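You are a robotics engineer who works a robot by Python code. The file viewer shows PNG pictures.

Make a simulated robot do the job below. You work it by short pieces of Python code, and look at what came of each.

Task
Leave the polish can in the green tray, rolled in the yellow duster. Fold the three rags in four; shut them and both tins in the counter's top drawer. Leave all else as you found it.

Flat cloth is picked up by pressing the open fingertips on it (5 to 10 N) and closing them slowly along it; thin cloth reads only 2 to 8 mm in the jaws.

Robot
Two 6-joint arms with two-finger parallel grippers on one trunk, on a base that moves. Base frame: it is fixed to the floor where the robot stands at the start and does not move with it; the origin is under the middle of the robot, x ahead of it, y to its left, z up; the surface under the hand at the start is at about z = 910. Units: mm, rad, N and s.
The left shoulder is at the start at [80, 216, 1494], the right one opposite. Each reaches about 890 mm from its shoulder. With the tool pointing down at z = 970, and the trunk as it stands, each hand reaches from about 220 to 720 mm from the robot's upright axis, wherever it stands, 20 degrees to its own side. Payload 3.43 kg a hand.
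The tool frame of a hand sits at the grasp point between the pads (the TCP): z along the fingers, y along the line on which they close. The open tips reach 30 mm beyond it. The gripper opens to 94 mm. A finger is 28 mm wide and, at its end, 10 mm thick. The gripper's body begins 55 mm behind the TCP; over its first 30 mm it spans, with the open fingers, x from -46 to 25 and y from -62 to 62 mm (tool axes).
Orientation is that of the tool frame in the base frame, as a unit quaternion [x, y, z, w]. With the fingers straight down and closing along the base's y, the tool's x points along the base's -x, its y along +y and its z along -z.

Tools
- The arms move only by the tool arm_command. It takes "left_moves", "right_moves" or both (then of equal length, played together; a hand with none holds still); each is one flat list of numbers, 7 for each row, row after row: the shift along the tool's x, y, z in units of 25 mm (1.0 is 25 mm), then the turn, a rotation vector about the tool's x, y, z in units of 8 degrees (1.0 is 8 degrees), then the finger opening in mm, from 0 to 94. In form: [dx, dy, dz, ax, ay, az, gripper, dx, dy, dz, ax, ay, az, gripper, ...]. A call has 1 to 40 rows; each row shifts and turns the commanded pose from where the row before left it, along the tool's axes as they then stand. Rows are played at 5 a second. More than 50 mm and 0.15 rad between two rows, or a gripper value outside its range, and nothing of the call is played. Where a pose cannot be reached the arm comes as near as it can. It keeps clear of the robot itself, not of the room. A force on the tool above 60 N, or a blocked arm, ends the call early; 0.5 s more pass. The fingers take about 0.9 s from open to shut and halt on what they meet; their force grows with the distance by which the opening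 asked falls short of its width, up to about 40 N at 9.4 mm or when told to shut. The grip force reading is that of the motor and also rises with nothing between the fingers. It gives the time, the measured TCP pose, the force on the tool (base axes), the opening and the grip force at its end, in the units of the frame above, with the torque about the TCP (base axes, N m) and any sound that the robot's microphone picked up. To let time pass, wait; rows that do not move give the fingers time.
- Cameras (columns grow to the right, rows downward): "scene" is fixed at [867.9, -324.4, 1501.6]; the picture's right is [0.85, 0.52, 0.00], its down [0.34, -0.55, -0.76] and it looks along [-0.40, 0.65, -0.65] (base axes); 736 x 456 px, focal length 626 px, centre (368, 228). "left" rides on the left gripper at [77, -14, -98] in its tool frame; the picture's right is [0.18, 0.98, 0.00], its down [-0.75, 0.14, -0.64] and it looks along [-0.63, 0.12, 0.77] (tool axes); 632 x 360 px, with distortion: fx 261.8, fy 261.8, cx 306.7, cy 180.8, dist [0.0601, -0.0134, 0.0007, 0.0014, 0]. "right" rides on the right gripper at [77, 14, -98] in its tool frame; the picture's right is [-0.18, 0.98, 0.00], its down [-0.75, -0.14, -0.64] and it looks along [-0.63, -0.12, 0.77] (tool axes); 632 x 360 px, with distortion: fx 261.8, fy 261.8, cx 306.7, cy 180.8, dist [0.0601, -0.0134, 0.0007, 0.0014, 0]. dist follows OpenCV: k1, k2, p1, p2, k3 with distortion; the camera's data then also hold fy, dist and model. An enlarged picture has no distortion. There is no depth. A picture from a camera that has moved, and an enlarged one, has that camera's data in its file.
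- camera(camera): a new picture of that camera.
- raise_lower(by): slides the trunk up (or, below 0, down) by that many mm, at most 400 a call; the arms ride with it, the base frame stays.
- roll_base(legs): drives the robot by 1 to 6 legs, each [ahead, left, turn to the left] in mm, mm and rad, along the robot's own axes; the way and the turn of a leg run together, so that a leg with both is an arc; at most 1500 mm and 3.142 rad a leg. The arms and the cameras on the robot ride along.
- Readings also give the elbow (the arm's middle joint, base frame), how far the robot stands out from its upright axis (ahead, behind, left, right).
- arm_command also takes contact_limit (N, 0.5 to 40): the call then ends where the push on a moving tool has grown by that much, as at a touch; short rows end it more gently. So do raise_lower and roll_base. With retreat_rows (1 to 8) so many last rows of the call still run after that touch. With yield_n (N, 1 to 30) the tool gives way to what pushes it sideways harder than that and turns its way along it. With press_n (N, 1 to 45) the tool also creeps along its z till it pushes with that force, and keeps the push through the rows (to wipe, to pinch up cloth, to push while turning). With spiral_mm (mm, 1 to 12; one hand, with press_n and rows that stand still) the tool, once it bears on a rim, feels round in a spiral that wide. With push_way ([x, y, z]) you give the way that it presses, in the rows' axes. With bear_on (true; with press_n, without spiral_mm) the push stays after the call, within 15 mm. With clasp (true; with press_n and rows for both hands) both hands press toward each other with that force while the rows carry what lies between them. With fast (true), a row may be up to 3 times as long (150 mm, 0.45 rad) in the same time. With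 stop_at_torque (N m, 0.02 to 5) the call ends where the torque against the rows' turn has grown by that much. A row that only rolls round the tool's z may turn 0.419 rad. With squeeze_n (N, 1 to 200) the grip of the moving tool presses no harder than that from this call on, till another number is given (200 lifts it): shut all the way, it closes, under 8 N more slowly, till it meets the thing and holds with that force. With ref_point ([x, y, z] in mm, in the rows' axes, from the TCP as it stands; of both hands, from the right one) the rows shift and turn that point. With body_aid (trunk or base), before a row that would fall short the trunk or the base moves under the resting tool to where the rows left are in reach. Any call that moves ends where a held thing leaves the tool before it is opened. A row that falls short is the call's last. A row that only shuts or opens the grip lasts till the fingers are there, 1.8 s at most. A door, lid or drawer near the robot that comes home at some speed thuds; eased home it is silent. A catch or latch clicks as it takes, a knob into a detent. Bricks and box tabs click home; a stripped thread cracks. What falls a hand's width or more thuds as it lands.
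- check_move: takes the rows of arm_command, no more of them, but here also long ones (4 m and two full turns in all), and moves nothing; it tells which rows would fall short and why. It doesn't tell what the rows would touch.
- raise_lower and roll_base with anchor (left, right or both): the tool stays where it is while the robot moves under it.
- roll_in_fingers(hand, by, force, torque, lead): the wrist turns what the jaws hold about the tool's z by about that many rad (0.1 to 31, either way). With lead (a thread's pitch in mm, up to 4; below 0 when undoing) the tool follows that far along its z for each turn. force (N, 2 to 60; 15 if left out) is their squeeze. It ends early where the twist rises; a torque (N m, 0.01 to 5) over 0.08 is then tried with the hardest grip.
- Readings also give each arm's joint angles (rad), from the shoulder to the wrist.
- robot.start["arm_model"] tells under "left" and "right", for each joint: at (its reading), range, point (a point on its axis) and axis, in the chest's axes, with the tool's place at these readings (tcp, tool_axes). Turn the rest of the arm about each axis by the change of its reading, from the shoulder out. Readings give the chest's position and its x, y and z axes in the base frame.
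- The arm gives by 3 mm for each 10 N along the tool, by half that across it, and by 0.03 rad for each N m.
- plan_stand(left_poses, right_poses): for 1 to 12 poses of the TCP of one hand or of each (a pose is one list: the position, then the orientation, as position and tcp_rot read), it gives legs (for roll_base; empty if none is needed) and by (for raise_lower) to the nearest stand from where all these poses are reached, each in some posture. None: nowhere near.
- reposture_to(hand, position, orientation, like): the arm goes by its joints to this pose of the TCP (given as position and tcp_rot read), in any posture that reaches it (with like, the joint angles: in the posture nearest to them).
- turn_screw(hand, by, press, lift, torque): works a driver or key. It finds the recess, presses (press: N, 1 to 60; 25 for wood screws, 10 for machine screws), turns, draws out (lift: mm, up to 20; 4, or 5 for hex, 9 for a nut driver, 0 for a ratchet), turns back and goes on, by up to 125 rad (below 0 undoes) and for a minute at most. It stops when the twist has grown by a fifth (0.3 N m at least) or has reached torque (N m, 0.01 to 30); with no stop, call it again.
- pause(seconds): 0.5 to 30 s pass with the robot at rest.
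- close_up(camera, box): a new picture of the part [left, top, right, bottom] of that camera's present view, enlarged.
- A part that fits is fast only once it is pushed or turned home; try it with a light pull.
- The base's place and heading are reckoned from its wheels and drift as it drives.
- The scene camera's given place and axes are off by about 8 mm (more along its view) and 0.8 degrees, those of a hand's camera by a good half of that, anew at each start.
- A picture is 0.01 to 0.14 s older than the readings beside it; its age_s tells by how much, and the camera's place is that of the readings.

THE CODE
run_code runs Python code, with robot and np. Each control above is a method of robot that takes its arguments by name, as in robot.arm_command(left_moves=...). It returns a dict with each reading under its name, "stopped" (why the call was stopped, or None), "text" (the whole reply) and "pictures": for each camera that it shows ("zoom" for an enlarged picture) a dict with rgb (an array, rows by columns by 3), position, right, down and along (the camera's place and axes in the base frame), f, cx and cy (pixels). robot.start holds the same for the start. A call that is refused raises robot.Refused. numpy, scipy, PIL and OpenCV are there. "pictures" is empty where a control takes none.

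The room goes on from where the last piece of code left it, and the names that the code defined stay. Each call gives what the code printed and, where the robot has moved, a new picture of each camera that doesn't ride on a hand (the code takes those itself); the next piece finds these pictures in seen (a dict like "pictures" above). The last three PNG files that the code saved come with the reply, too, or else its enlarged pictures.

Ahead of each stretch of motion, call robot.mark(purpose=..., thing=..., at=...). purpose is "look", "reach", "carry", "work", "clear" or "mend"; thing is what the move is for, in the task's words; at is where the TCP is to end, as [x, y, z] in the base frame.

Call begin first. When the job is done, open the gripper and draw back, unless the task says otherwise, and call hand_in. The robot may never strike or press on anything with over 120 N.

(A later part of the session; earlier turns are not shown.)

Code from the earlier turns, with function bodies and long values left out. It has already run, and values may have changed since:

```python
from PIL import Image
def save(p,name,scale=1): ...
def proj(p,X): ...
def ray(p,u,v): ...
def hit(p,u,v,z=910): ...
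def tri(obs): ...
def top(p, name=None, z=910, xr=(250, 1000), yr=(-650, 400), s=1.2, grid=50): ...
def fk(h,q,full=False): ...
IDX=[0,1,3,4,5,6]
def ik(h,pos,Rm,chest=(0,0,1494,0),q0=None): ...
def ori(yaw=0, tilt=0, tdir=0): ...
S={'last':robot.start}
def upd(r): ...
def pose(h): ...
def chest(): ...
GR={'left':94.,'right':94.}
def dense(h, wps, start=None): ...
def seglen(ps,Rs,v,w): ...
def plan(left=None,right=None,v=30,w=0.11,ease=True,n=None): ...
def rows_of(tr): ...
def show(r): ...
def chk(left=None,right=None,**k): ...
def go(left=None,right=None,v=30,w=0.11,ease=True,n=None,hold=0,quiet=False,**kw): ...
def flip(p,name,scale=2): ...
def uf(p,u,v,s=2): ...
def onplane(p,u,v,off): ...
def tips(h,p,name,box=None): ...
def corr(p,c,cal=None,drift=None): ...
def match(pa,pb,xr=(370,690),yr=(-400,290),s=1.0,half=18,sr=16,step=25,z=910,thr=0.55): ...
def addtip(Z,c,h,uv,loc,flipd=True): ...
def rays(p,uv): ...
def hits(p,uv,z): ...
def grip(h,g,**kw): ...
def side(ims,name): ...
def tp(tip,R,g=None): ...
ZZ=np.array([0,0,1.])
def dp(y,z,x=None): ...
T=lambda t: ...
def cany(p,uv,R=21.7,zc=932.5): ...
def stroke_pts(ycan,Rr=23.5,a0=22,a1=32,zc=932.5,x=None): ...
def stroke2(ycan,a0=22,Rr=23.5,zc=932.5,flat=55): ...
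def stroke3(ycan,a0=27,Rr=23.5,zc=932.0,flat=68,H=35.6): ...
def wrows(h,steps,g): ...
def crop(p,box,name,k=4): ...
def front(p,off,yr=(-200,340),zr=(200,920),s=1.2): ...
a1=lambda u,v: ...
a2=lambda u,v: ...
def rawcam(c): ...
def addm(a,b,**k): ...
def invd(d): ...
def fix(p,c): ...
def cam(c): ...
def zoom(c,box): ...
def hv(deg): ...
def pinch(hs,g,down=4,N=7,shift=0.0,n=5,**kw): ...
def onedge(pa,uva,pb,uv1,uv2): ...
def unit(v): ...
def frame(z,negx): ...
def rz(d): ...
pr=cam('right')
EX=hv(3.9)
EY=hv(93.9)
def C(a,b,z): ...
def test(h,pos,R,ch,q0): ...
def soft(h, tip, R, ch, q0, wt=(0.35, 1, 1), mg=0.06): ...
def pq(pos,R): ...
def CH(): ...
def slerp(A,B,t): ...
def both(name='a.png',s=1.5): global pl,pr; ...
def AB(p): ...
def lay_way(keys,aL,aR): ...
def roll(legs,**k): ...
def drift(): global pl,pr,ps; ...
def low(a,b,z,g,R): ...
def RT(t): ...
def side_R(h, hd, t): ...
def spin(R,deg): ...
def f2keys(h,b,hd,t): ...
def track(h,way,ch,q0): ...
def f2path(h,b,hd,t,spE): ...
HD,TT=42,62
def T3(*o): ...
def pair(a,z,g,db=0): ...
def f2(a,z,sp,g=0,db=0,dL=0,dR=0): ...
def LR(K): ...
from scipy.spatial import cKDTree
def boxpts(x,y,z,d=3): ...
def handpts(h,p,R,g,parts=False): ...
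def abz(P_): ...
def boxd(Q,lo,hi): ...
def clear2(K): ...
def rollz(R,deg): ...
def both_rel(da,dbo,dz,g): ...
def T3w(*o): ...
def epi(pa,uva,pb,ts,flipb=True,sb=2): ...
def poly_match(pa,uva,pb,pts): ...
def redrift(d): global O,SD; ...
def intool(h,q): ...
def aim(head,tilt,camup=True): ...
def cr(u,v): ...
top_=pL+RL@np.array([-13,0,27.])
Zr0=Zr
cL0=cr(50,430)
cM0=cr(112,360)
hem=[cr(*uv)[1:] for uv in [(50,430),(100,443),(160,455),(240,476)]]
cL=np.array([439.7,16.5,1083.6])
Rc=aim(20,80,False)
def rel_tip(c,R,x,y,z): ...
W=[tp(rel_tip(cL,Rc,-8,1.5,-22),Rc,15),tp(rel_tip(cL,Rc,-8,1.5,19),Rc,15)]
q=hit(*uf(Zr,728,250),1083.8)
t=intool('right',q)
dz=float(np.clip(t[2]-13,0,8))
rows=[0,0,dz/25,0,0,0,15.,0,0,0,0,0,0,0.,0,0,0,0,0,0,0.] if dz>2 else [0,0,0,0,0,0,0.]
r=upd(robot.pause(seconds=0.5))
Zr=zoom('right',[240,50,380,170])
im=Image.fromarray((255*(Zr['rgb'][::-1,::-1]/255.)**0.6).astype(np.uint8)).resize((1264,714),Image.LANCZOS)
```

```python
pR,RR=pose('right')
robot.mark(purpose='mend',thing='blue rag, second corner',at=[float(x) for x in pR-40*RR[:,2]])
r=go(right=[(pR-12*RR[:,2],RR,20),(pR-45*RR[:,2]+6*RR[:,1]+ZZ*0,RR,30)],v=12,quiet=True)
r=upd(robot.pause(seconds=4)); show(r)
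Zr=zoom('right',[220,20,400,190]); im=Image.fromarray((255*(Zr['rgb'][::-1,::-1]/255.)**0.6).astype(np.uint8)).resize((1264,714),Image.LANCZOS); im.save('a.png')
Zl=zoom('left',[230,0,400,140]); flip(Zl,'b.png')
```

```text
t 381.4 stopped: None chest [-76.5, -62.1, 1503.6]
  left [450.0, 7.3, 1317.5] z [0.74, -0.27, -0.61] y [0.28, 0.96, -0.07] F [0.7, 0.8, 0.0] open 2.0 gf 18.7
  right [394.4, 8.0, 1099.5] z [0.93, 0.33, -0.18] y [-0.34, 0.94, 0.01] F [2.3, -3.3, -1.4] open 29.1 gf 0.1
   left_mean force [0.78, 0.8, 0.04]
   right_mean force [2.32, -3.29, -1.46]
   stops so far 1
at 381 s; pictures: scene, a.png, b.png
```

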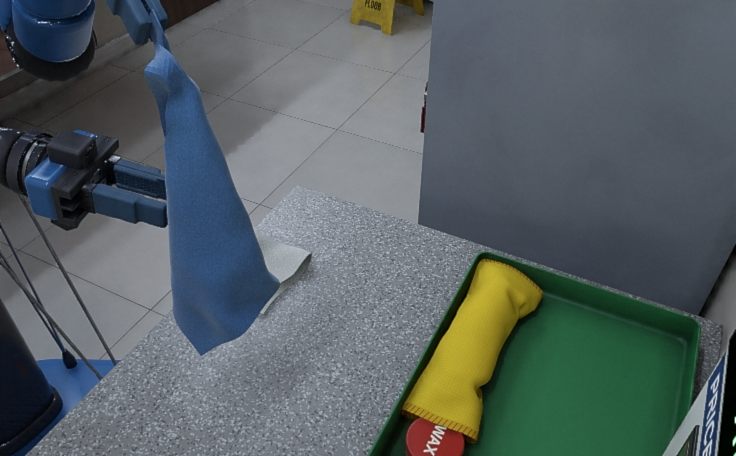

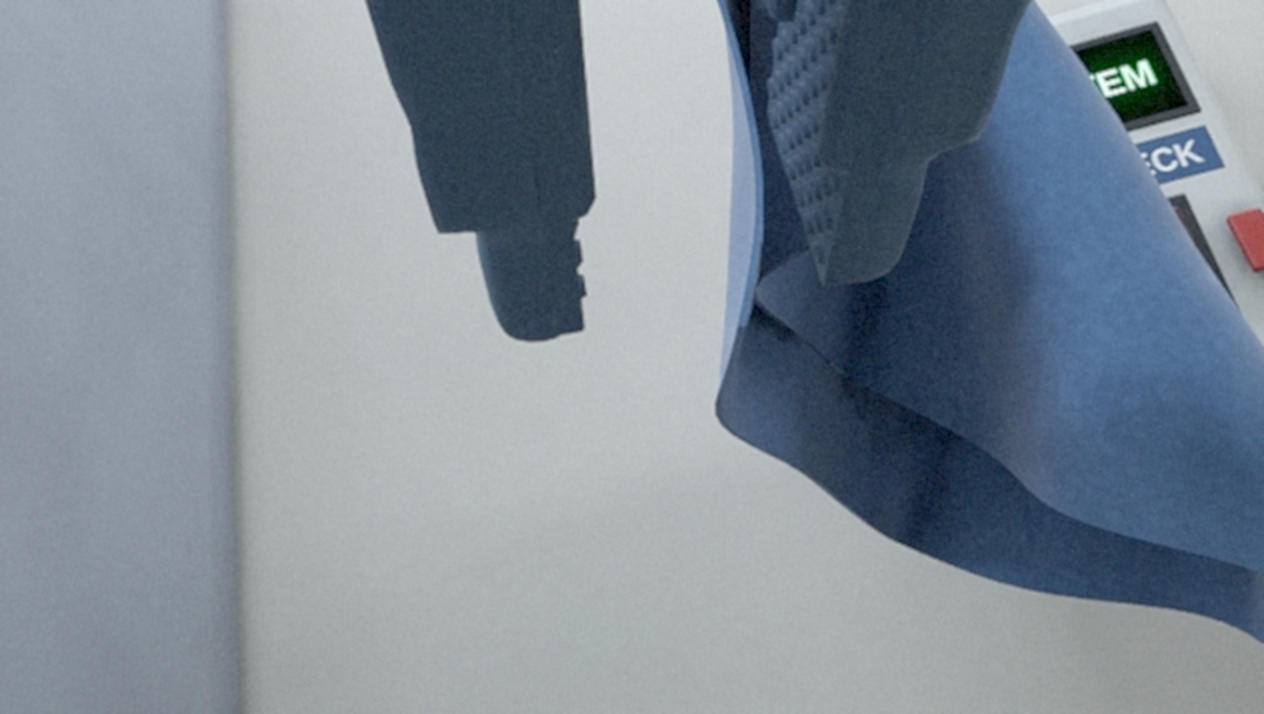

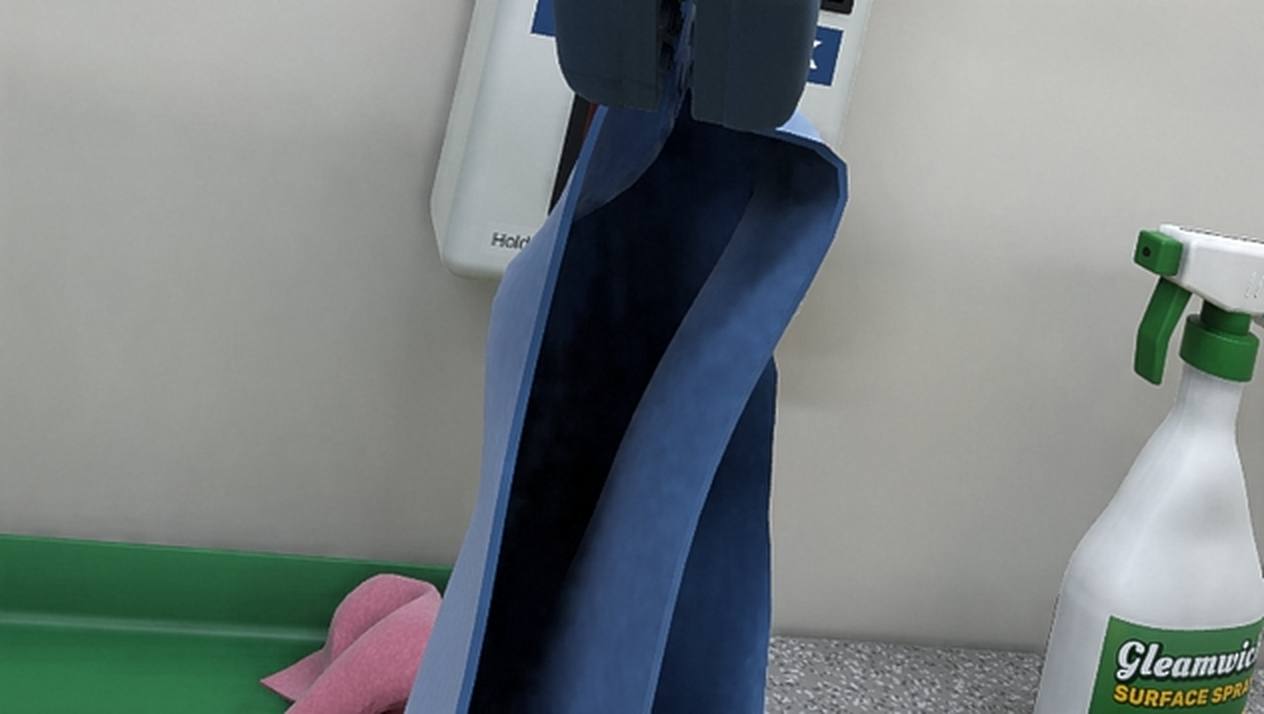

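```python
q=tri([cL0,uf(Zr,747,325)]); print(q,intool('right',q[0]),np.linalg.norm(q[0]-top_))
for uv in [(732,360),(717,410),(760,450),(800,472)]: print(uv,poly_match(Zr,uf(Zr,*uv)[1:],Zr0,hem))
edge=[cr(*uv)[1:] for uv in [(50,430),(68,385),(83,335),(88,280),(88,200)]]
for uv in [(755,280),(760,230),(760,170),(750,100)]: print('edge',uv,poly_match(Zr,uf(Zr,*uv)[1:],Zr0,edge))
Mh=[cr(*uv)[1:] for uv in [(112,360),(135,370),(140,382),(170,388),(200,390)]]
for uv in [(800,255),(775,272),(757,297),(790,325)]: print('M hem',uv,poly_match(Zr,uf(Zr,*uv)[1:],Zr0,Mh))
```

```text
(array([ 439.91,   16.39, 1083.1 ]), [1.0774353664584, 1.0774353664584133]) [ 8.  -7.5 47.8] 231.95088111859198
(732, 360) [[456.5, 22.8, 1081.4]]
(717, 410) [[477.7, 31.5, 1078.6]]
(760, 450) [[497.4, 29.6, 1073.2]]
(800, 472) [[507.1, 24.9, 1068.9]]
edge (755, 280) [[439.5, 13.4, 1087.8]]
edge (760, 230) [[442.9, 11.3, 1095.8]]
edge (760, 170) [[446.8, 9.5, 1106.4]]
edge (750, 100) [[450.8, 8.5, 1120.2]]
M hem (800, 255) [[473.0, 9.9, 1099.2]]
M hem (775, 272) [[479.4, 15.8, 1099.3]]
M hem (757, 297) [[487.1, 21.4, 1097.9]]
M hem (790, 325) [[501.5, 18.8, 1094.6]]
at 381 s; pictures: none, as the robot has not moved
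```

```python
cL=np.array([439.8,16.4,1083.3]); Rc=rollz(aim(20,86,False),20)
print('up',-Rc[:,0])
for q in [(442.9,11.3,1095.8),(446.8,9.5,1106.4),(456.5,22.8,1081.4),(451.9,-0.6,1101.7),(473,9.9,1099.2)]: print((Rc.T@(np.array(q)-cL)).round(1))
W=[tp(rel_tip(cL,Rc,-2,0.5,-14),Rc,19),tp(rel_tip(cL,Rc,-3,0.5,19),Rc,19)]
r=chk(right=W)
if 'every row' in r['text'] and -Rc[1,0]<0:
    r=go(right=W,v=7)
    Zr=zoom('right',[240,50,380,170]); im=Image.fromarray((255*(Zr['rgb'][::-1,::-1]/255.)**0.6).astype(np.uint8)).resize((1264,714),Image.LANCZOS); im.save('a.png')
    print((np.array(Zr['rgb'].shape[1::-1])-proj(Zr,cL)[0])*2)
```

```text
up [ 0.18 -0.3   0.94]
[-13.8  -1.2   0.3]
[-25.   -0.4   2.6]
[ 0.7  0.1 18. ]
[-24.5 -12.5   4.3]
[-22.8 -10.3  27.8]
6 rows: every row is in reach
right miss [-0.1 -0.1  0.6] ang 0.3
t 383.9 stopped: None chest [-76.5, -62.1, 1503.6]
  left [450.0, 7.3, 1317.5] z [0.74, -0.27, -0.61] y [0.28, 0.96, -0.07] F [0.7, 0.9, 0.0] open 2.0 gf 17.8
  right [429.8, 12.1, 1087.7] z [0.94, 0.34, -0.07] y [-0.3, 0.89, 0.34] F [1.4, -3.6, 0.8] open 20.1 gf 0.0
   right joints allow a turn about the tool's z of [1.222, -4.712]
   stops so far 1
[725.25 105.99]
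at 384 s; pictures: scene, a.png
```

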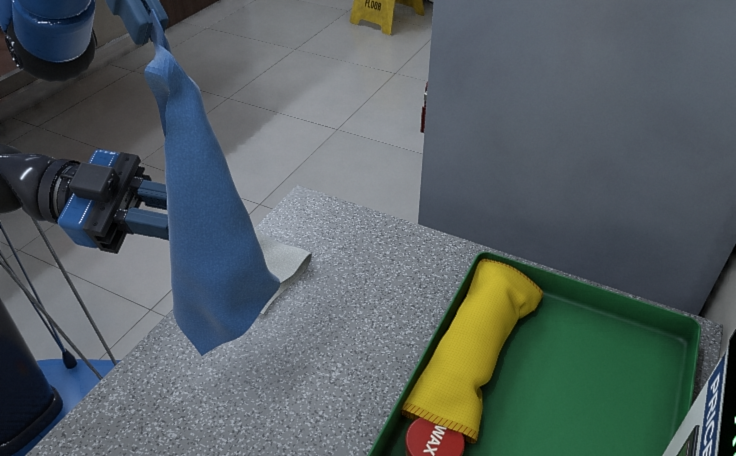

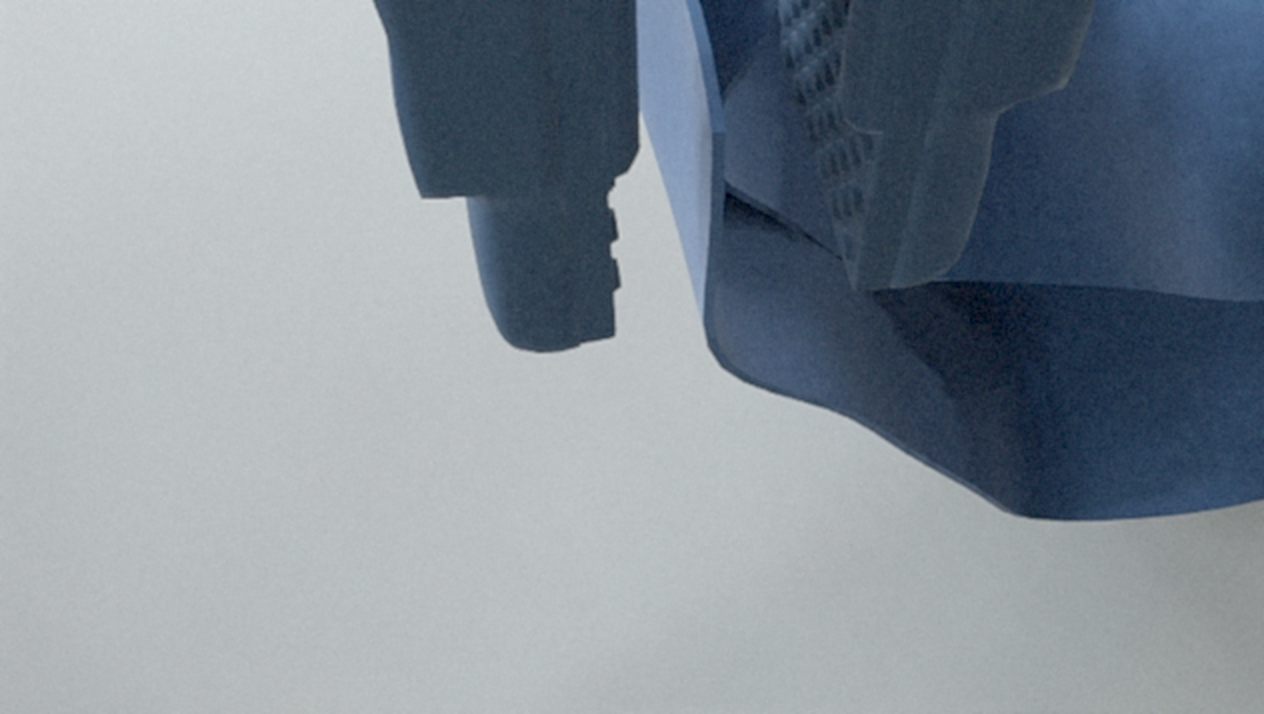

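```python
r=upd(robot.arm_command(right_moves=[0,0,1.5/25,0,0,0,10.,0,0,0,0,0,0,0.,0,0,0,0,0,0,0.])); GR['right']=0.; r=upd(robot.pause(seconds=0.5)); show(r)
Zr=zoom('right',[240,50,380,170]); im=Image.fromarray((255*(Zr['rgb'][::-1,::-1]/255.)**0.6).astype(np.uint8)).resize((1264,714),Image.LANCZOS); im.save('a.png')
```

```text
t 385.3 stopped: None chest [-76.5, -62.1, 1503.6]
  left [450.1, 7.3, 1317.5] z [0.74, -0.27, -0.61] y [0.28, 0.96, -0.07] F [0.7, 0.8, 0.0] open 2.0 gf 18.8
  right [431.1, 12.7, 1087.0] z [0.94, 0.34, -0.07] y [-0.3, 0.89, 0.34] F [1.7, -2.4, 0.0] open 1.7 gf 40.3
   left_mean force [0.73, 0.82, 0.01]
   right_mean force [1.74, -2.48, -0.01]
   stops so far 1
at 385 s; pictures: scene, a.png
```

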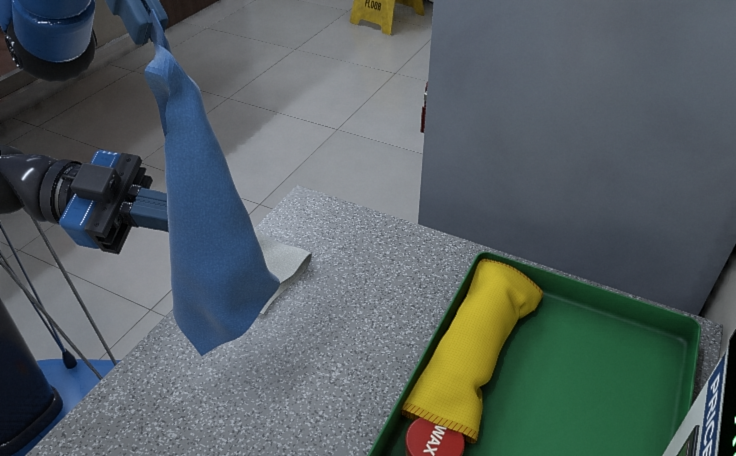

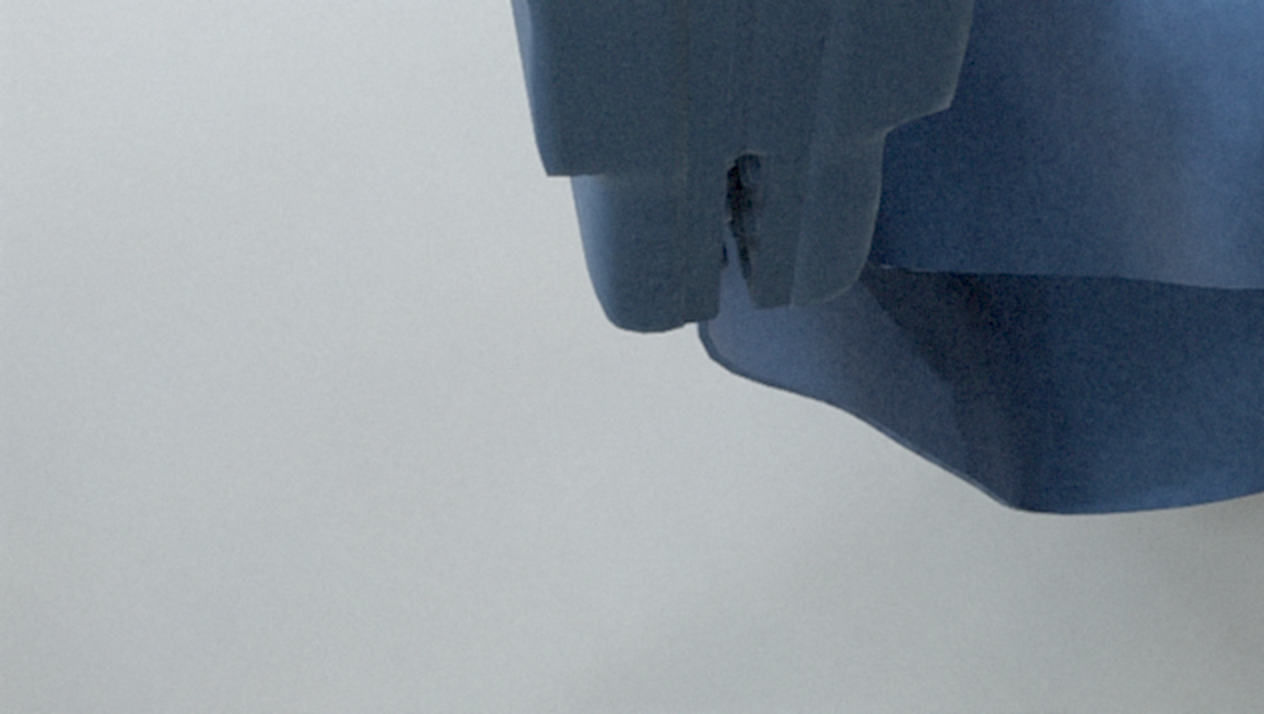

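```python
d_=None
pL,RL=pose('left'); pR,RR=pose('right')
cl=np.array([-13,0,27.]); cr_=np.array([3,0,13.])
def spread(cl,cr_,RlF,RrF,PlF,PrF,dys=(0,0,0),bump=14,rots=((0,0),(0,0),(0,0))):
    pL,RL=pose('left'); pR,RR=pose('right')
    a0,b0=pL+RL@cl,pR+RR@cr_; m0=(a0+b0)/2; m1=(PlF+PrF)/2; l0=np.linalg.norm(b0-a0); l1=np.linalg.norm(PrF-PlF); d0=unit(b0-a0); d1=unit(PrF-PlF); ang=np.arccos(d0@d1); print('len',l0,l1)
    Lw=[];Rw=[]
    for t,dy,ro in zip((0.25,0.5,0.75,1),tuple(dys)+(0,),tuple(rots)+((0,0),)):
        d=(np.sin((1-t)*ang)*d0+np.sin(t*ang)*d1)/np.sin(ang); d=unit(d+np.array([0,dy,0]))
        l=l0+(l1-l0)*t-(12 if t<1 else 0); m=m0+(m1-m0)*t+np.array([0,0,bump*np.sin(np.pi*t)])
        A=rz(ro[0])@slerp(RL,RlF,t); B=rz(ro[1])@slerp(RR,RrF,t)
        Lw.append((m-d*l/2-A@cl,A,0)); Rw.append((m+d*l/2-B@cr_,B,0))
    return Lw,Rw
ch=CH()
RlF,ql,dl,_=soft('left',C(195,-150,1140),ori(25,32,-10),ch,S['last']['left_joint angles']); RrF,qr,dr,_=soft('right',C(-12,-150,1137),ori(3.9,24,30),ch,[0,0,0,2,0,-1.9,0])
print(dl.round(),ql[IDX],dr.round(),qr[IDX])
Lw,Rw=spread(cl,cr_,RlF,RrF,C(203,-150,1150),C(-19,-150,1153),dys=(-0.15,-0.2,-0.12))
r=chk(Lw,Rw); clear2(list(zip(Lw,Rw)))
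```

```text
[ 0. -0. -0.] [-0.53  0.57  1.5  -0.19 -1.54  0.92] [-3. -1.  0.] [-0.25  0.02  2.36  0.16 -1.95  0.27]
len 231.5165346465577 222.02026934494074
12 rows: every row is in reach
hands 106 slab 162.2 over top 173
hands 72 slab 189.2 over top 189
hands 41 slab 205.4 over top 210
hands 23 slab 222.4 over top 223
at 385 s; pictures: scene
```

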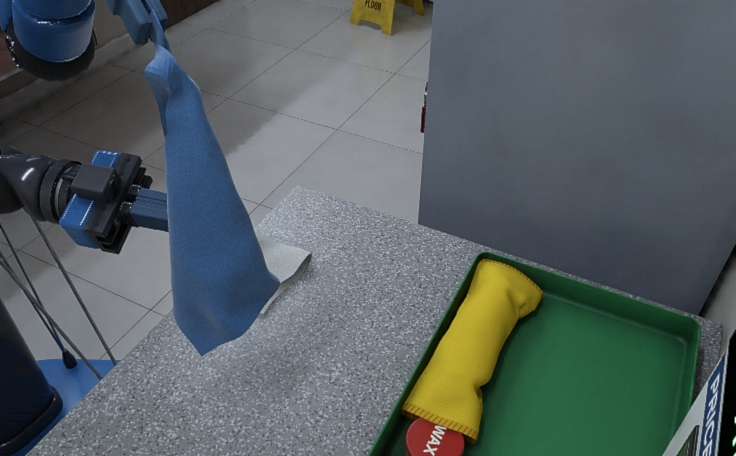

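```python
RlF=ori(45,30,-15)
Lw,Rw=spread(cl,cr_,RlF,RrF,C(203,-150,1150),C(-19,-150,1153),dys=(-0.15,-0.2,-0.12))
r=chk(Lw,Rw); clear2(list(zip(Lw,Rw)))
if 'every row' in r['text']:
    robot.mark(purpose='carry',thing='blue rag',at=[float(x) for x in Lw[-1][0]])
    r=go(Lw,Rw,v=20,w=0.08)
    r=upd(robot.pause(seconds=2)); both()
```

```text
len 231.5165346465577 222.02026934494074
12 rows: every row is in reach
hands 108 slab 162.2 over top 173
hands 78 slab 189.2 over top 189
hands 53 slab 205.4 over top 210
hands 48 slab 222.4 over top 226
left miss [-0.2 -0.4  0.6] ang 0.2
right miss [-0.2 -0.2 -0.3] ang 0.4
t 389.0 stopped: None chest [-76.5, -62.2, 1503.6]
  left [562.8, -139.1, 1170.7] z [0.48, -0.13, -0.87] y [-0.59, 0.68, -0.43] F [-0.5, 1.4, 1.8] open 2.0 gf 18.1
  right [360.8, -151.2, 1165.5] z [0.37, 0.25, -0.9] y [-0.12, 0.97, 0.22] F [2.2, -1.3, -3.0] open 1.7 gf 39.8
   left joints allow a turn about the tool's z of [4.189, -1.745]
   right joints allow a turn about the tool's z of [1.745, -3.142]
   stops so far 1
at 391 s; pictures: scene, a.png
```

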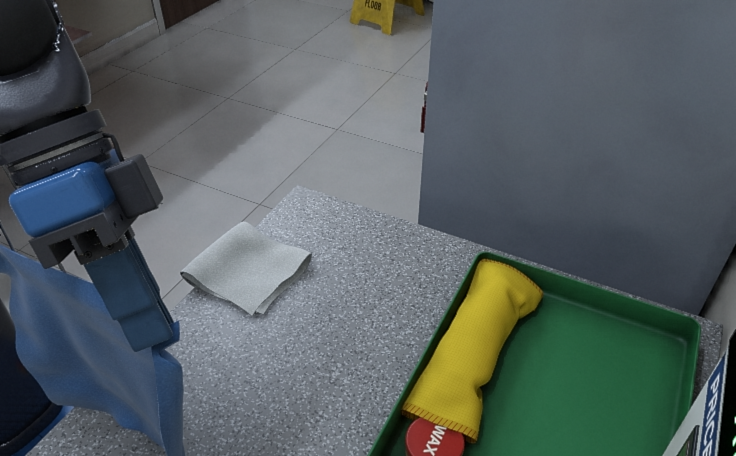

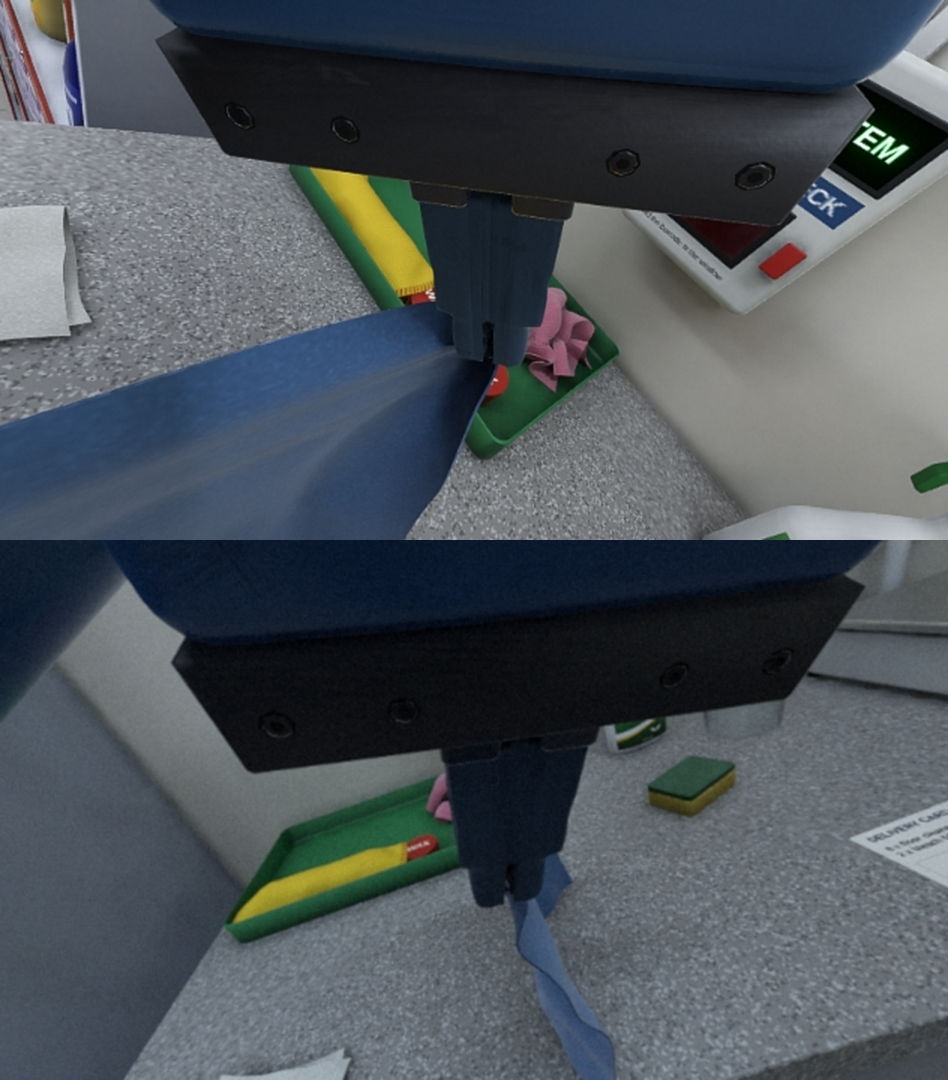

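```python
print(AB(hit(*uf(pr,572,882-540,1.5),915)))
def pts_way(keys,aL,aR,cl,cr_):
    ch=CH(); ql=S['last']['left_joint angles']; qr=S['last']['right_joint angles']; Lw=[];Rw=[]
    for bl,br,zl,zr,Rl,Rr in keys:
        Rl,ql,dl,el=soft('left',C(aL,bl,zl),Rl,ch,ql); Rr,qr,dr,er=soft('right',C(aR,br,zr),Rr,ch,qr)
        Lw.append((C(aL,bl,zl)-Rl@cl,Rl,0)); Rw.append((C(aR,br,zr)-Rr@cr_,Rr,0))
        print(dl.round(),round(el),ql[IDX].round(2),'|',dr.round(),round(er),qr[IDX].round(2))
    return Lw,Rw
Lw,Rw=pts_way([(-78,-78,1116,1121,ori(55,27,-5),ori(3.9,20,35)),(-8,-8,1064,1071,ori(65,23,5),ori(3.9,14,45)),(52,52,1012,1019,ori(72,20,12),ori(3.9,10,55))],204,-19,cl,cr_)
r=chk(Lw,Rw,v=20); clear2(list(zip(Lw,Rw)))
if 'every row' in r['text']:
    robot.mark(purpose='work',thing='blue rag, first fold',at=[float(x) for x in Lw[-1][0]])
    r=go(Lw,Rw,v=18)
    d_=drift(); both()
```

```text
[ 220.3 -205.6  915. ]
[-0.  0.  0.] 0 [-0.41  0.53  1.52 -0.14 -1.6   1.33] | [-4. -1.  0.] 0 [-0.46  0.08  2.26  0.11 -1.95  0.44]
[-0. -0. -0.] 0 [-0.31  0.47  1.48 -0.15 -1.58  1.41] | [-0. -0.  0.] 0 [-0.64  0.18  1.98  0.04 -1.92  0.59]
[ 0. -0. -0.] 0 [-0.21  0.43  1.4  -0.14 -1.5   1.45] | [-0. -0.  0.] 0 [-0.74  0.27  1.7   0.04 -1.79  0.69]
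14 rows: right hand would fall short: row 7, 8, 9, 10, 11, 13 (row 7: the arm would meet the other arm; short by 16.0 mm and 0.035 rad; no clear posture reaches the last pose from here; it does with the base 141.0 mm ahead and 141.0 to the left; it does with the tool turned by [0.332, 0.384, 0.087] rad about the base axes; with body_aid the robot looks for a place from which the rows are in reach)
hands 66 slab 191.1 over top 193
hands 62 slab 142.6 over top 143
hands 57 slab 91.6 over top 92
at 391 s; pictures: scene
```

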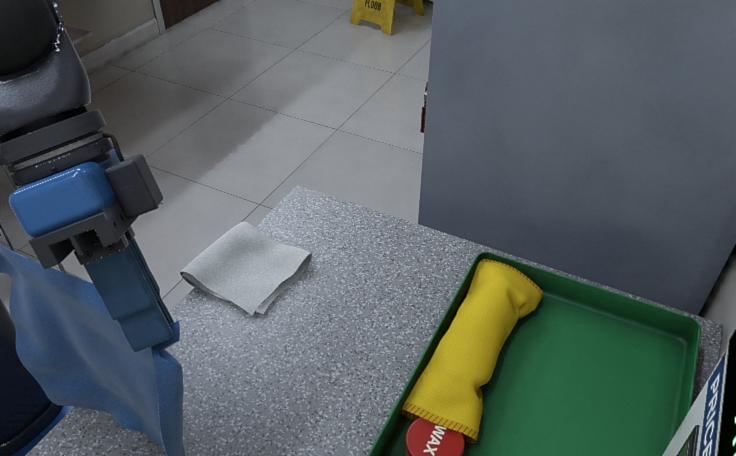

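```python
Lw,Rw=pts_way([(-78,-78,1116,1121,ori(55,28,-22),ori(3.9,24,52)),(-8,-8,1064,1071,ori(65,25,-26),ori(3.9,24,70)),(52,52,1012,1019,ori(72,22,-28),ori(3.9,24,80))],204,-19,cl,cr_)
r=chk(Lw,Rw,v=20); clear2(list(zip(Lw,Rw)))
if 'every row' in r['text']:
    robot.mark(purpose='work',thing='blue rag, first fold',at=[float(x) for x in Lw[-1][0]])
    r=go(Lw,Rw,v=18)
    d_=drift(); both()
```

```text
[-0. -0. -0.] 0 [-0.35  0.51  1.56  0.02 -1.58  1.31] | [-0. -0. -0.] 0 [-0.4   0.08  2.25  0.21 -1.95  0.45]
[-0.  0.  0.] 0 [-0.21  0.43  1.52  0.1  -1.54  1.36] | [-0. -0.  0.] 0 [-0.52  0.11  2.02  0.27 -1.8   0.56]
[ 0. -0. -0.] 0 [-0.09  0.4   1.42  0.15 -1.47  1.36] | [-0. -0.  0.] 0 [-0.62  0.17  1.78  0.29 -1.63  0.62]
14 rows: every row is in reach
hands 61 slab 191.0 over top 196
hands 74 slab 142.4 over top 145
hands 75 slab 90.8 over top 95
left miss [-1.1 -0.1 -1.1] ang 0.5
right miss [-1.1  1.   0.6] ang 0.1
t 394.7 stopped: None chest [-76.5, -62.0, 1503.6]
  left [557.5, 61.2, 1036.8] z [0.33, -0.17, -0.93] y [-0.89, 0.27, -0.37] F [-0.7, 0.2, 0.1] open 2.0 gf 18.2
  right [350.2, 49.6, 1031.8] z [0.07, 0.4, -0.91] y [-0.08, 0.91, 0.4] F [1.9, -4.2, -1.1] open 1.7 gf 40.3
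   left joints allow a turn about the tool's z of [4.363, -1.571]
   right joints allow a turn about the tool's z of [0.524, -3.491]
   stops so far 1
left 9 [-1.13 -1.37  0.  ] [0.19 0.14 0.  ]
right 26 [-3.02 -2.61  0.  ] [1.97 0.68 0.  ]
at 395 s; pictures: scene, a.png
```

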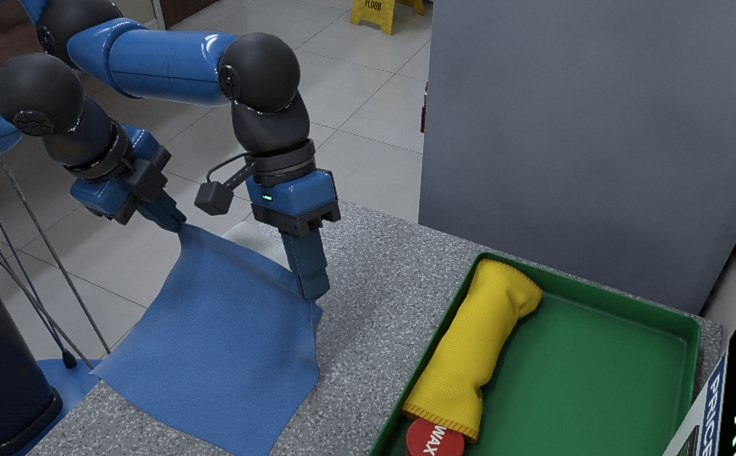

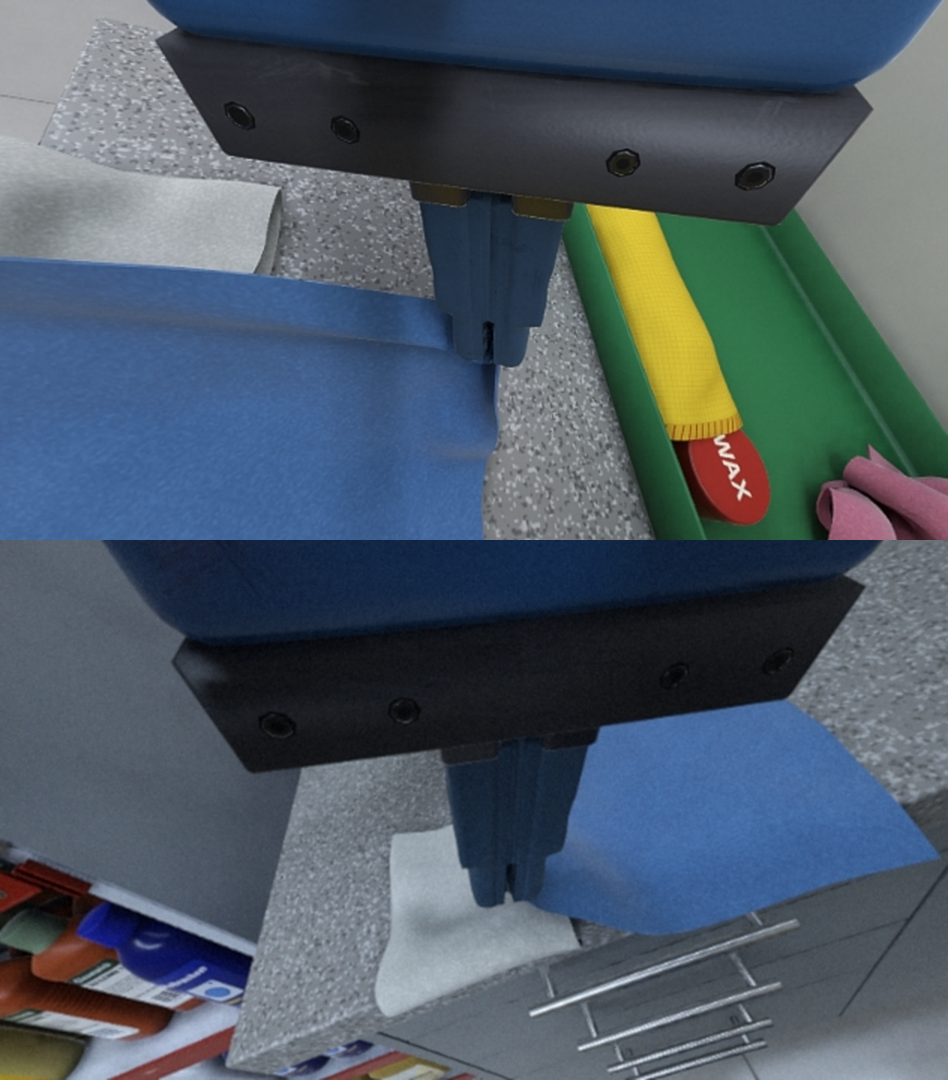

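```python
redrift((-1.6,-1.8))
Zs=zoom('scene',[60,250,390,456]); save(Zs,'a.png',1.6)
ps=cam('scene'); top(ps,'b.png',z=911.5,xr=(320,640),yr=(-180,100),s=2.5,grid=50)
```

```text
SD [-2.95  1.96  1.49] O [370.09   1.28   0.  ]
at 395 s; pictures: a.png, b.png
```

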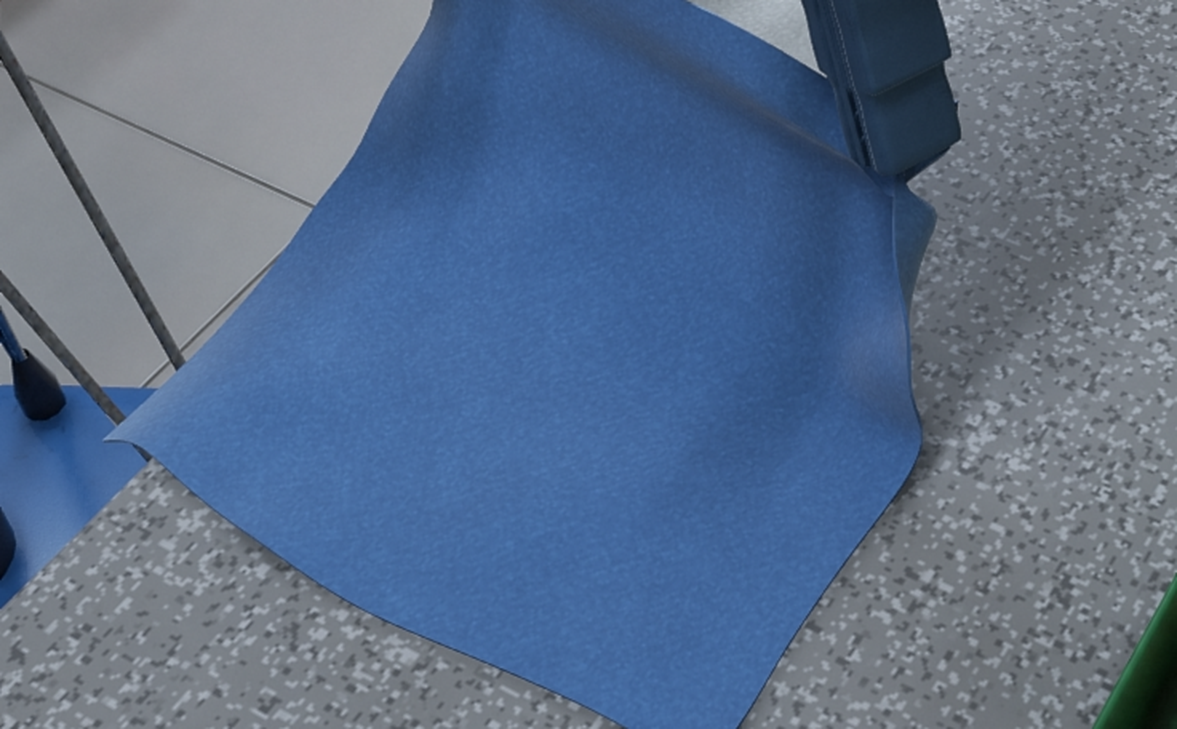

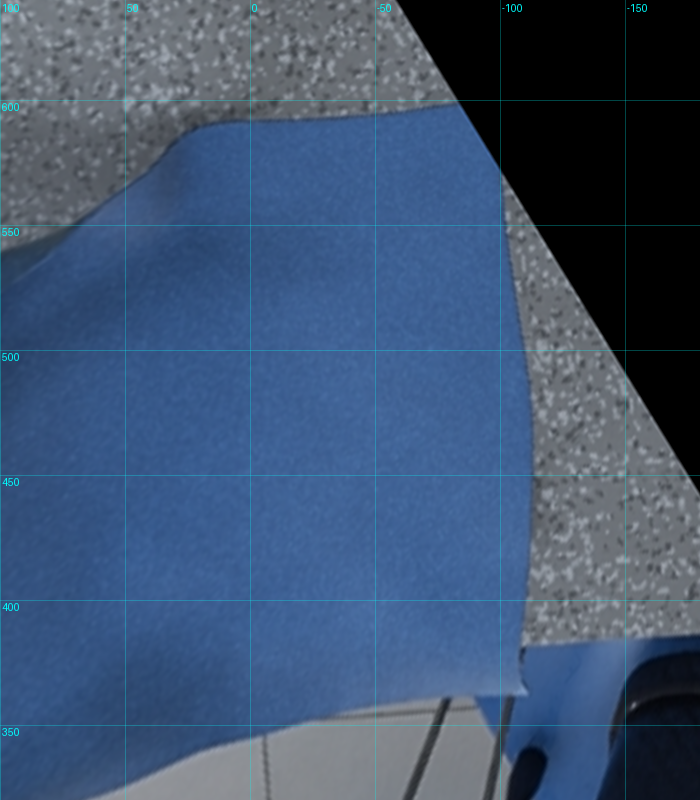

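```python
Lw,Rw=pts_way([(0,-2,1008,1017,ori(72,18,-15),ori(3.9,24,80)),(-58,-60,981,991,ori(76,16,15),ori(3.9,25,82)),(-97,-95,927,941,ori(80,18,45),ori(3.9,26,84))],215,-18,cl,cr_)
r=chk(Lw,Rw,v=20); clear2(list(zip(Lw,Rw)))
if 'every row' in r['text']:
    robot.mark(purpose='work',thing='blue rag, first fold',at=[float(x) for x in Lw[-1][0]])
    r=go(Lw,Rw,v=15)
    both(); Zs=zoom('scene',[60,250,390,456]); save(Zs,'b.png',1.6)
```

```text
[-0.  0. -0.] 0 [-0.23  0.5   1.27  0.01 -1.46  1.49] | [-0. -0.  0.] 0 [-0.5   0.09  1.87  0.33 -1.68  0.51]
[ 0.  0. -0.] 0 [-0.39  0.64  0.96 -0.17 -1.38  1.73] | [ 0. -0. -0.] 0 [-0.34  0.02  1.86  0.39 -1.66  0.35]
[10.  1.  0.] 0 [-0.5   0.74  0.55 -0.39 -1.05  2.03] | [-0.  0. -0.] 0 [-0.23 -0.01  1.73  0.43 -1.56  0.19]
12 rows: every row is in reach
hands 84 slab 88.7 over top 89
hands 85 slab 62.1 over top 62
hands 56 slab 4.4 over top 4
left miss [-1.5 -0.7  3.2] ang 0.4
right miss [ 1.1 -0.7  1.1] ang 0.3
t 398.1 stopped: None chest [-77.8, -62.0, 1503.8]
  left [577.3, -98.5, 951.6] z [0.38, 0.17, -0.91] y [-0.91, 0.23, -0.34] F [-5.9, 3.6, 6.5] open 2.2 gf 18.5
  right [362.1, -100.9, 954.0] z [0.05, 0.43, -0.9] y [-0.07, 0.9, 0.43] F [6.3, -1.4, -0.9] open 1.7 gf 40.1
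   left joints allow a turn about the tool's z of [5.061, -0.873]
   right joints allow a turn about the tool's z of [2.793, -3.142]
   stops so far 1
at 398 s; pictures: scene, a.png, b.png
```

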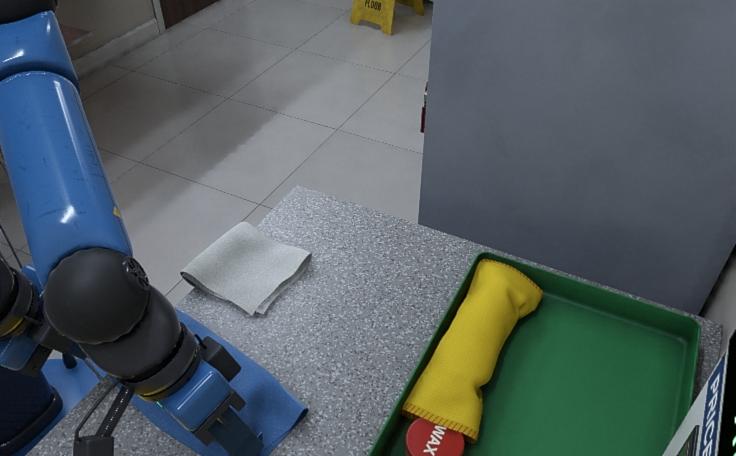

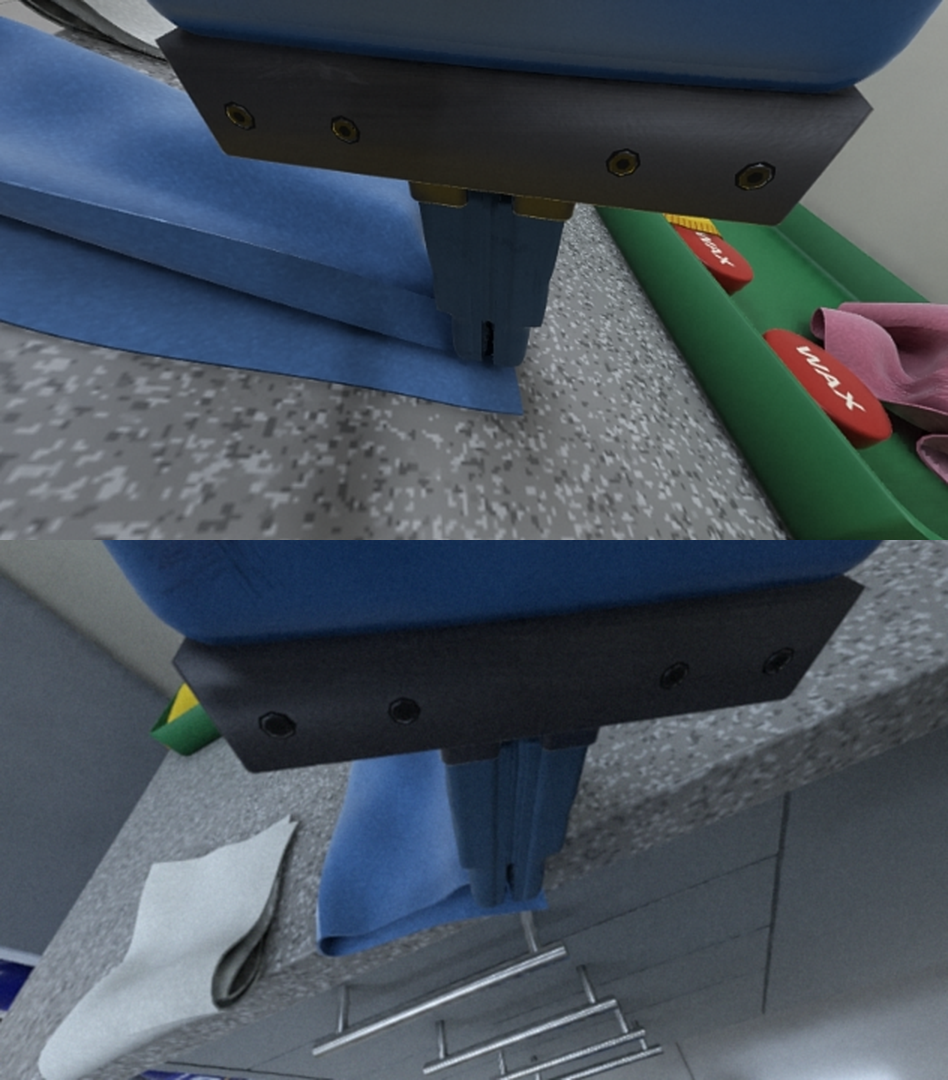

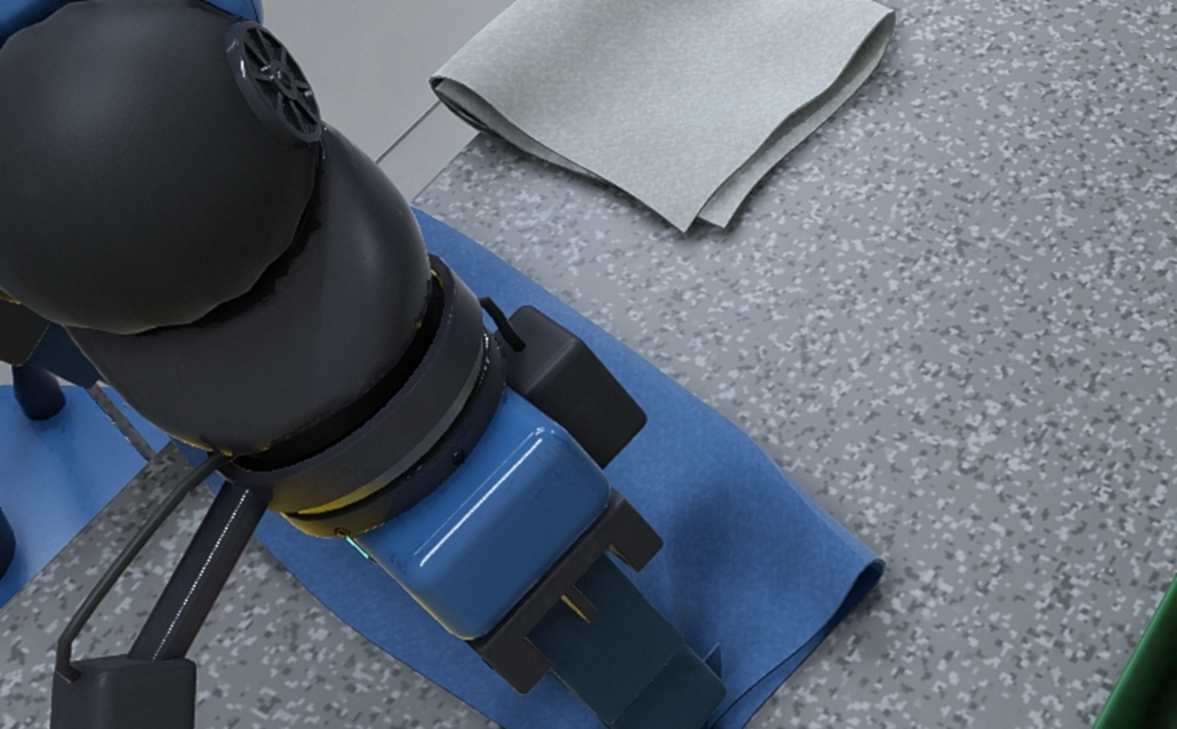

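```python
pL,RL=pose('left'); pR,RR=pose('right')
K=[((pL-5*EX-4*EY+4*ZZ,RL,0),(pR-3*EY,RR,0)),((pL-5*EX-6*EY+8*ZZ,RL,22),(pR-4*EY+3*ZZ,RR,30))]
K2=[((pL-5*EX-32*EY+14*ZZ,RL,24),(pR-22*EY+14*ZZ,RR,36)),((pL-15*EX-40*EY+55*ZZ,RL,30),(pR-12*EX-40*EY+50*ZZ,RR,40))]
bR,bL=-80,-22
RgL=rollz(side_R('left',HD,TT),-10); RgR=rollz(side_R('right',HD,TT),10)
Lw=[k[0] for k in K2]+[tp(C(130,-40,1030),ori(10,25,-20),40),tp(C(40,30,1010),ori(-65,40,-35),50),tp(C(-62,20,935),RgL,56)]
Rw=[k[1] for k in K2]+[tp(C(-45,-140,985),ori(45,32,65),46),tp(C(-58,-135,965),ori(90,48,52),52),tp(C(-62,-122,935),RgR,56)]
r=chk([k[0] for k in K]+Lw,[k[1] for k in K]+Rw); clear2(list(zip(Lw,Rw)))
```

```text
36 rows: every row is in reach
hands 47 slab 17.5 over top 18
hands 52 slab 56.1 over top 58
hands 84 slab 69.8 over top 109
hands 143 slab 67.8 over top 81
hands 106 slab 62.4 over top 99
at 398 s; pictures: scene
```

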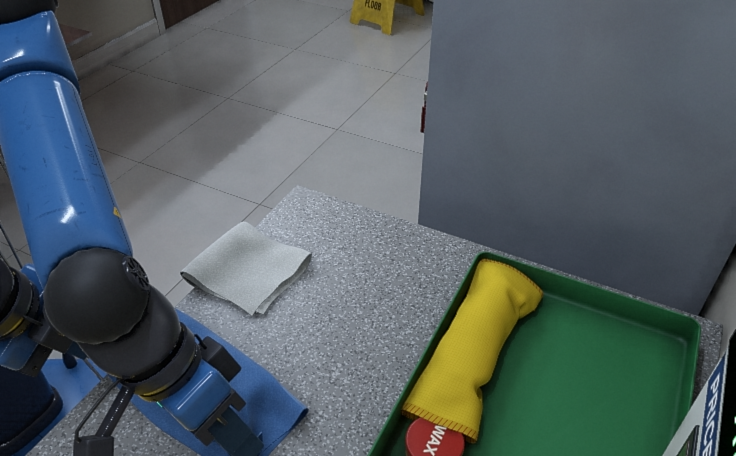

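```python
OBS=[((-30,45,895),(112,182,938))]
def clear3(K):
    for l,r_ in K:
        A=handpts('left',*l); B=handpts('right',*r_); Q=abz(np.r_[A,B])
        print('hands %.0f'%cKDTree(A).query(B)[0].min(),'slab %.1f'%boxd(Q,(0,-900,870),(600,300,910)),'obs',[round(boxd(Q,*o)) for o in OBS])
clear3(list(zip(Lw,Rw))); clear3([pair(-13.5,877,60),pair(-12,912,0)])
robot.mark(purpose='clear',thing='blue rag',at=[float(x) for x in Lw[-1][0]])
r=go(*LR(K),n=5,ease=False,quiet=True)
r=go(Lw,Rw,v=22)
d_=drift(); both(); Zs=zoom('scene',[60,250,390,456]); save(Zs,'b.png',1.6)
```

```text
hands 47 slab 17.5 obs [131]
hands 52 slab 56.1 obs [155]
hands 84 slab 69.8 obs [99]
hands 143 slab 67.8 obs [56]
hands 106 slab 62.4 obs [29]
hands 11 slab 4.9 obs [0]
hands 32 slab 3.3 obs [3]
left miss [-0.1  1.2  0.6] ang 0.2
right miss [-0.7 -0.4  0.2] ang 0.2
t 407.4 stopped: None chest [-76.8, -62.1, 1504.2]
  left [285.9, 34.6, 949.7] z [0.7, -0.54, -0.47] y [0.47, -0.15, 0.87] F [1.2, 1.4, 1.4] open 55.1 gf 0.1
  right [297.4, -144.1, 949.3] z [0.62, 0.63, -0.47] y [-0.45, -0.21, -0.87] F [2.3, -2.6, -0.3] open 55.8 gf 0.1
   left joints allow a turn about the tool's z of [0.175, -5.76]
   right joints allow a turn about the tool's z of [5.76, -0.175]
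   stops so far 1
left 1 [1.74 0.39 0.  ] [0. 0. 0.]
at 407 s; pictures: scene, a.png, b.png
```

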